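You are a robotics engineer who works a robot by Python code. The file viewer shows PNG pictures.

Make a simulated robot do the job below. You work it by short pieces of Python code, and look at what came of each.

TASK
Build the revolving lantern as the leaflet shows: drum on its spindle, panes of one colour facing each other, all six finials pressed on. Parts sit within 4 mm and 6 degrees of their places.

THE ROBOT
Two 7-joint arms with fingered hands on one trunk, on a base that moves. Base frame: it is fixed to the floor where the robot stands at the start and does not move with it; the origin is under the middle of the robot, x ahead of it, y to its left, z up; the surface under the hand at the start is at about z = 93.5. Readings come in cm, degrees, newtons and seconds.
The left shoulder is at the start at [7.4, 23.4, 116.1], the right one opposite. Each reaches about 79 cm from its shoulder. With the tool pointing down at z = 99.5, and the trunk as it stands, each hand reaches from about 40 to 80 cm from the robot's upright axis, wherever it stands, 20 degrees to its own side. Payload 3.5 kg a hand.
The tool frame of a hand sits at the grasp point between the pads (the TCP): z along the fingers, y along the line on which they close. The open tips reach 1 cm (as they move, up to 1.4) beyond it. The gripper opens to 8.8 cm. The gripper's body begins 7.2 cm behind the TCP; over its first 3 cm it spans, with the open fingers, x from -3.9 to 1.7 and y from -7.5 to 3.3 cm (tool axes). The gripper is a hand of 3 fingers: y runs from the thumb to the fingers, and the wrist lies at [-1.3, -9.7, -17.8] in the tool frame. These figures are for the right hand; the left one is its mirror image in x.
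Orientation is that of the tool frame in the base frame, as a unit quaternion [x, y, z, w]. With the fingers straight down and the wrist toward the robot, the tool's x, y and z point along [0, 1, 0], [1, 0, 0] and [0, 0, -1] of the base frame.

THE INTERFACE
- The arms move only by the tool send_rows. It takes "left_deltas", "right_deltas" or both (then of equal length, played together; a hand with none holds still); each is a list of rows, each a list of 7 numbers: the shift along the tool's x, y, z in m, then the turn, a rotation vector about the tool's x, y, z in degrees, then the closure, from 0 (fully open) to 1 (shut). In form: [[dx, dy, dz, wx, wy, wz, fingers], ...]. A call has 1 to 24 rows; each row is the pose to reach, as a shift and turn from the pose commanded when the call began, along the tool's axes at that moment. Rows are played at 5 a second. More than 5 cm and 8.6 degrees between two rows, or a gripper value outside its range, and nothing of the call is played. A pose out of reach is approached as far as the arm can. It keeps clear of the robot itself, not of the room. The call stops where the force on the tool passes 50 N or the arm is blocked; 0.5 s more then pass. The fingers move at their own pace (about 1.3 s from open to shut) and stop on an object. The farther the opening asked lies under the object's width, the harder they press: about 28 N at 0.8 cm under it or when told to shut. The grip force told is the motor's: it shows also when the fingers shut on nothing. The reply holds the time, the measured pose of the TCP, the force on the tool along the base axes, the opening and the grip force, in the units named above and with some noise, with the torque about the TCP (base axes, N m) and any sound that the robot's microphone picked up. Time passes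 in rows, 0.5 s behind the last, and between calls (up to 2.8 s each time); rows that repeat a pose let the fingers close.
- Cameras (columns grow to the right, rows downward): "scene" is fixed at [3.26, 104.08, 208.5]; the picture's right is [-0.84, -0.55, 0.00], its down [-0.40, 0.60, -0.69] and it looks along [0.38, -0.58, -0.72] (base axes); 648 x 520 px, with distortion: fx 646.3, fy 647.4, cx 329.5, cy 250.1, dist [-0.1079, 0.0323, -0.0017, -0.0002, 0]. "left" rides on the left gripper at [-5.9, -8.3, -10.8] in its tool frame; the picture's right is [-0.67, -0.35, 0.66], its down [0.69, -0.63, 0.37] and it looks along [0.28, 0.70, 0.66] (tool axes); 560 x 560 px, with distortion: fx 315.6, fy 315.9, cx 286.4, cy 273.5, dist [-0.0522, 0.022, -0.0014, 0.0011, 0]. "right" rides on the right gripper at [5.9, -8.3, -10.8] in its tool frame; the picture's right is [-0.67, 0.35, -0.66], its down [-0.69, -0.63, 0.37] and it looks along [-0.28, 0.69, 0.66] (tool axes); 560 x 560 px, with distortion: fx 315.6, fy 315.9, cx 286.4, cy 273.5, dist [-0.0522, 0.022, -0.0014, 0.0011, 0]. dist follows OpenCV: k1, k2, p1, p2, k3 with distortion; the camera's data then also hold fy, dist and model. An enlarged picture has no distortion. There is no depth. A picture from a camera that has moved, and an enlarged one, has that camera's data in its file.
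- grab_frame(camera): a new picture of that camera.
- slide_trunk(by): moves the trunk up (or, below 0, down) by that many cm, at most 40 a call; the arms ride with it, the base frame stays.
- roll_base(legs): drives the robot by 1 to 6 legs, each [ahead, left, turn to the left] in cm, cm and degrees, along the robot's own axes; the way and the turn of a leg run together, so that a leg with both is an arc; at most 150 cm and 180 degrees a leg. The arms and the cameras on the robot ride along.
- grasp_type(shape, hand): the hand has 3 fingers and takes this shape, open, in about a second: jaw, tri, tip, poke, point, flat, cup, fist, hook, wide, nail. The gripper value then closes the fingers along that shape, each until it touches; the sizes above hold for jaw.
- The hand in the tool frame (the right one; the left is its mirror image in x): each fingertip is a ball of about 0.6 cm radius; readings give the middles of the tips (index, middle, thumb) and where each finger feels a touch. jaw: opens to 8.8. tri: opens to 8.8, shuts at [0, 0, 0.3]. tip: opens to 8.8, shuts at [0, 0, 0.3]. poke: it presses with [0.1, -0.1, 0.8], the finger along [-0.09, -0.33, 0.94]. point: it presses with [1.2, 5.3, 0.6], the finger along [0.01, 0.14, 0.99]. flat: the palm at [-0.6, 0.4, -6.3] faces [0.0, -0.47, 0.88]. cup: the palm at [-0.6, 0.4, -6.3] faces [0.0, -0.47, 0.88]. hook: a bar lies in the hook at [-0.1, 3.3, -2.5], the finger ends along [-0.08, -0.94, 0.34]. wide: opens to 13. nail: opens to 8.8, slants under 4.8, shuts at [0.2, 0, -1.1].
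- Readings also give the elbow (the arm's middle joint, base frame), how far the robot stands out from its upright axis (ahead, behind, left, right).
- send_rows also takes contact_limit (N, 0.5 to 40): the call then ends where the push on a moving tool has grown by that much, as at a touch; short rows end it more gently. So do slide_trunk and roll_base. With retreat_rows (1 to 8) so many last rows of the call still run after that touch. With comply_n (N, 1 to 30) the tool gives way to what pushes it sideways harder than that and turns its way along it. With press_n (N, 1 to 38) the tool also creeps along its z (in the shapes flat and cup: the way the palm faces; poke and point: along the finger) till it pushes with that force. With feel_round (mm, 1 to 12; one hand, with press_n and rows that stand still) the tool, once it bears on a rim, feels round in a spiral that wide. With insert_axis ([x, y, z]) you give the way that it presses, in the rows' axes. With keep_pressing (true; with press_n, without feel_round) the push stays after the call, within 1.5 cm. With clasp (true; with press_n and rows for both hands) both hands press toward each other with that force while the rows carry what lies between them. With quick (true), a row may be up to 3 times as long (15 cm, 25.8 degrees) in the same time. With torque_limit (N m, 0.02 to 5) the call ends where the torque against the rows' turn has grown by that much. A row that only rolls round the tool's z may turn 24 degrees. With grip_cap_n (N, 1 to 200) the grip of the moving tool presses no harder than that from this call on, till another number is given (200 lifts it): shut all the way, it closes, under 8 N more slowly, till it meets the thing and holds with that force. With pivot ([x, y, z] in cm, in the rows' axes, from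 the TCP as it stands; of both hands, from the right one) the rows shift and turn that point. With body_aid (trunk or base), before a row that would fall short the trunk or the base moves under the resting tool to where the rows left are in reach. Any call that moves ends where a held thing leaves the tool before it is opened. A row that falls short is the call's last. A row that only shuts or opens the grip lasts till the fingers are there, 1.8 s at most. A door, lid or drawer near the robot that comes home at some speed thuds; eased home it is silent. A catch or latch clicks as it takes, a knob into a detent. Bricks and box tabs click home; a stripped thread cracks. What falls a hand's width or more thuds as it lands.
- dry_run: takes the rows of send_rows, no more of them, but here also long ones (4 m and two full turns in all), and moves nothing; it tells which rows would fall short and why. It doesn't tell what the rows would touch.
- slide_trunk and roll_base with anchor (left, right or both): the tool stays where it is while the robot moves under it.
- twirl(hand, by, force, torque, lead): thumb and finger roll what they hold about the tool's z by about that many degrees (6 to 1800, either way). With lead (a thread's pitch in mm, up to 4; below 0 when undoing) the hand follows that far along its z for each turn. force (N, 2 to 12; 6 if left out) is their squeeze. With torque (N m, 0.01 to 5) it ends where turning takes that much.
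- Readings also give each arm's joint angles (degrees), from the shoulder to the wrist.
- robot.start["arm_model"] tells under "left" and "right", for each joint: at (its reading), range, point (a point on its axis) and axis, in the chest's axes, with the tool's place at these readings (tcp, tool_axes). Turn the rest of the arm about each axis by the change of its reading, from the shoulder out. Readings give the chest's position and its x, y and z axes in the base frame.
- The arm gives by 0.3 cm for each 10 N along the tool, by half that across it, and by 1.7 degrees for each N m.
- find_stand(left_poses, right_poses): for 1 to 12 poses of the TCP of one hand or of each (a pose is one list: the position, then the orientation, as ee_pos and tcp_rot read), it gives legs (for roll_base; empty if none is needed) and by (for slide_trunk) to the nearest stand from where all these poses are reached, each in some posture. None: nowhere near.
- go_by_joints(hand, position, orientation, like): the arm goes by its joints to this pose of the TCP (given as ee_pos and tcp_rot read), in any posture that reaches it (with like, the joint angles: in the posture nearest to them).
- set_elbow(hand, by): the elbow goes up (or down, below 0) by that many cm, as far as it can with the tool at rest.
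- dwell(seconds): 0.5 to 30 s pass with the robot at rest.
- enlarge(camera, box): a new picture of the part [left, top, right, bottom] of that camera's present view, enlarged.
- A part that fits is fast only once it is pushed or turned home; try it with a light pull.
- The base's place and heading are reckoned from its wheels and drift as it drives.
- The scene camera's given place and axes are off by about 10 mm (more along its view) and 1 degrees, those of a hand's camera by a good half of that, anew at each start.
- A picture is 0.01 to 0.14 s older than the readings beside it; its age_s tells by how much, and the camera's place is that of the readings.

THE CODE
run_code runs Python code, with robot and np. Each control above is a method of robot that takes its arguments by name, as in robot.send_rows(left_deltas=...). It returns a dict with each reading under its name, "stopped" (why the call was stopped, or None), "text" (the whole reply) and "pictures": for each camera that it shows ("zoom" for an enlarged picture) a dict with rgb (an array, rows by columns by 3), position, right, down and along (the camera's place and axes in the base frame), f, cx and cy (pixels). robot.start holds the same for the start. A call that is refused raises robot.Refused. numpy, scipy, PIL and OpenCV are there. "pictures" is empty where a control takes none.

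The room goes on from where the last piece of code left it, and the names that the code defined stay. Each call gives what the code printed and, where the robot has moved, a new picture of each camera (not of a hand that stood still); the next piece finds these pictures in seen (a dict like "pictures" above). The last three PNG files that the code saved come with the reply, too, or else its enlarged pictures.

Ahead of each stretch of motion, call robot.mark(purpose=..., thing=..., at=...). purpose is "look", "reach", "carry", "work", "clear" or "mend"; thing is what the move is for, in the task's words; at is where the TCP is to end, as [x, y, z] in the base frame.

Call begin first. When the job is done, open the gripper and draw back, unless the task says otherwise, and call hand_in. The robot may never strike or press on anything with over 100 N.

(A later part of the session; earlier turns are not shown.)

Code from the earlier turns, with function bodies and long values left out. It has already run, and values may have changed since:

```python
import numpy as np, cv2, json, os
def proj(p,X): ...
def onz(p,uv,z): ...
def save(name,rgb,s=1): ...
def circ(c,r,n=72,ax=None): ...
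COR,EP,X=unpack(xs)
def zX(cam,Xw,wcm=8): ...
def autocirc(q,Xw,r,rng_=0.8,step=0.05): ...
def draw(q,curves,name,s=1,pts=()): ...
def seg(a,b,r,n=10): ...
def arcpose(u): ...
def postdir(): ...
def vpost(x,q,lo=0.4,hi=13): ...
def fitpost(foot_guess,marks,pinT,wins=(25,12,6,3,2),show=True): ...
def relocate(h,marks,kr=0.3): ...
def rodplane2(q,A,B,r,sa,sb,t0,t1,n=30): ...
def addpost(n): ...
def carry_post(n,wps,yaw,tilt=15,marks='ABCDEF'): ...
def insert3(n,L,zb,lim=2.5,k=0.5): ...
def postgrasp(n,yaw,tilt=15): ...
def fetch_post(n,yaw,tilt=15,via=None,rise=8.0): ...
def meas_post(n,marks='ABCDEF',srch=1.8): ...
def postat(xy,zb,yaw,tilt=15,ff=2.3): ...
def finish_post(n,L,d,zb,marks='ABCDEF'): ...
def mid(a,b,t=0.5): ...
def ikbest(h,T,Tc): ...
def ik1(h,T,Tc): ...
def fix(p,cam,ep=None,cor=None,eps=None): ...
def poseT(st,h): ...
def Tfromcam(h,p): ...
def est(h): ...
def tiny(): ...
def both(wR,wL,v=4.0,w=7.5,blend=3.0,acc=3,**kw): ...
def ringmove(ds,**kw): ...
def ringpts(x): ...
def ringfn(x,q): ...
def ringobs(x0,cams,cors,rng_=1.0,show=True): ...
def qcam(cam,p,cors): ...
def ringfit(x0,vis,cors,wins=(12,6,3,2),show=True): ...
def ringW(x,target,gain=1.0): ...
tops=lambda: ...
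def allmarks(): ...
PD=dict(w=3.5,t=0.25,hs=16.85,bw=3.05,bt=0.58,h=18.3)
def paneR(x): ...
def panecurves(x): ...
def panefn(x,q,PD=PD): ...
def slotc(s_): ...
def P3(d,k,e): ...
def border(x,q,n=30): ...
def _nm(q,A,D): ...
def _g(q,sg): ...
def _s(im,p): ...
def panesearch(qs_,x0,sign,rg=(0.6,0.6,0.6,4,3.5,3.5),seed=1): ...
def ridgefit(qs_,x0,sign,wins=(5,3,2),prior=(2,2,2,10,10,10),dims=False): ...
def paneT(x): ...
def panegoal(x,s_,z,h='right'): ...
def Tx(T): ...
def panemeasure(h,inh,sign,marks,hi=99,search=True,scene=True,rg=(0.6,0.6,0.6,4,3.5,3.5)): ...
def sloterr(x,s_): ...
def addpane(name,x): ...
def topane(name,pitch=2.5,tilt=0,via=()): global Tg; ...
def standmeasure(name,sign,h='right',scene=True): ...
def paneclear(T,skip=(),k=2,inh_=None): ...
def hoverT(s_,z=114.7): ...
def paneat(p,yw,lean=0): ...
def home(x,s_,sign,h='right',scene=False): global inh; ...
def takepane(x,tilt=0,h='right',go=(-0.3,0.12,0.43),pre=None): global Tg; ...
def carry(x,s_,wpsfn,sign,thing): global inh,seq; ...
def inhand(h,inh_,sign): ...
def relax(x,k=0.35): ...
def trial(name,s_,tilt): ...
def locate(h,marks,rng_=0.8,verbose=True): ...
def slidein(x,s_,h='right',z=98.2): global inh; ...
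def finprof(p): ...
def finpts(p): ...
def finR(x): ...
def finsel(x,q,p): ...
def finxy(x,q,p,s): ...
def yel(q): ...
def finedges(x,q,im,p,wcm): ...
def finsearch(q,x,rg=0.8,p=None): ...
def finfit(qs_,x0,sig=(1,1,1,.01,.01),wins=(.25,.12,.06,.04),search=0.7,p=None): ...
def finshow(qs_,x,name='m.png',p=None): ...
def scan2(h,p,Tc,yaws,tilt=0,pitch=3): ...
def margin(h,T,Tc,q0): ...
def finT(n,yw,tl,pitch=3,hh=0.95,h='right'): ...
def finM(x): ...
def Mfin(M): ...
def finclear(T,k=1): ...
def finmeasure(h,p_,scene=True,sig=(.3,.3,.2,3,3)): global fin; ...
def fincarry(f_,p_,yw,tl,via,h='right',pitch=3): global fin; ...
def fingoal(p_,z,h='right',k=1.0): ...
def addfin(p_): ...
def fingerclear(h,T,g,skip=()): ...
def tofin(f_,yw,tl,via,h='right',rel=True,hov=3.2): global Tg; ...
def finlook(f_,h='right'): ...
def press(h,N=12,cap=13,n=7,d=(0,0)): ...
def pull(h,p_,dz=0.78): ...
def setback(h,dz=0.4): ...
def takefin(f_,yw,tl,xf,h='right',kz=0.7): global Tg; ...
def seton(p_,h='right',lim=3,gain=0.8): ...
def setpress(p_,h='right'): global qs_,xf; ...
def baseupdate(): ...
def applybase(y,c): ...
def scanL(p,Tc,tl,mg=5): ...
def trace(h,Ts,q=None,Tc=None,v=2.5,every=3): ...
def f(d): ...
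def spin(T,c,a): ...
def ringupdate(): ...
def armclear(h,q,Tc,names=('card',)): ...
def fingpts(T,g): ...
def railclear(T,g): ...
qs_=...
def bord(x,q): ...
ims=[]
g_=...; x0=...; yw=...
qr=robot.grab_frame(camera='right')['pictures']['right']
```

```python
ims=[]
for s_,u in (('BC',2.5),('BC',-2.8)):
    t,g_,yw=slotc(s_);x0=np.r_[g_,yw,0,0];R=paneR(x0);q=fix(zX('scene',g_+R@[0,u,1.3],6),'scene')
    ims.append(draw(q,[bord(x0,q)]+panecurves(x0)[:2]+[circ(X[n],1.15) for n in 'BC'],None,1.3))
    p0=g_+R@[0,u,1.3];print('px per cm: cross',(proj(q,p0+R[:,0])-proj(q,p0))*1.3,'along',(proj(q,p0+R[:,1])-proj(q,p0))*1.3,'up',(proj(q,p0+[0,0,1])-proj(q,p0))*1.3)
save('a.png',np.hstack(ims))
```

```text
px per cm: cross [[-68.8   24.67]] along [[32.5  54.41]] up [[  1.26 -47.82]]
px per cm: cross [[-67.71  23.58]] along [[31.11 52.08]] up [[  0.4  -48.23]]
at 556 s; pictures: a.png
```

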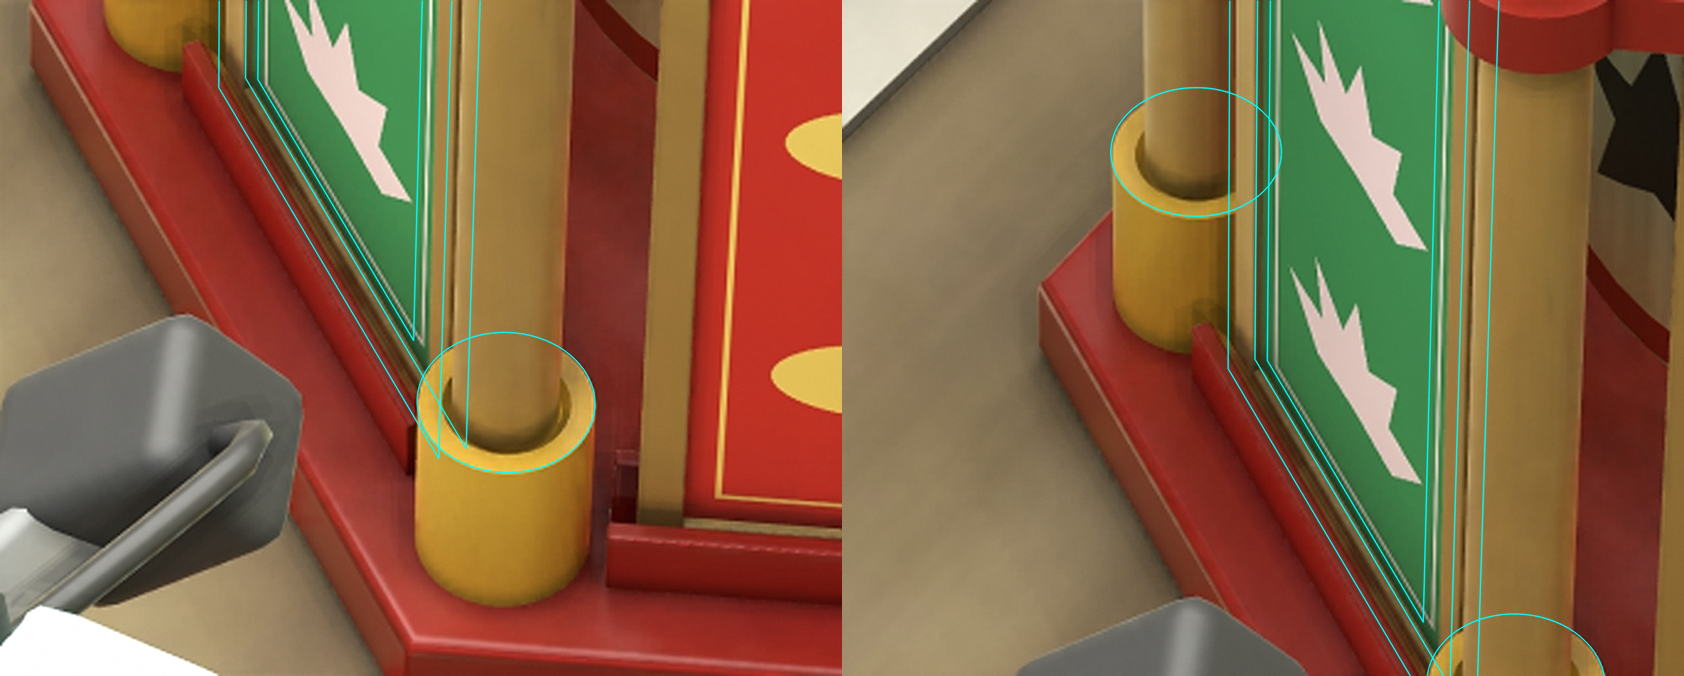

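Request:
hand_in()

```text
Handed in.
```

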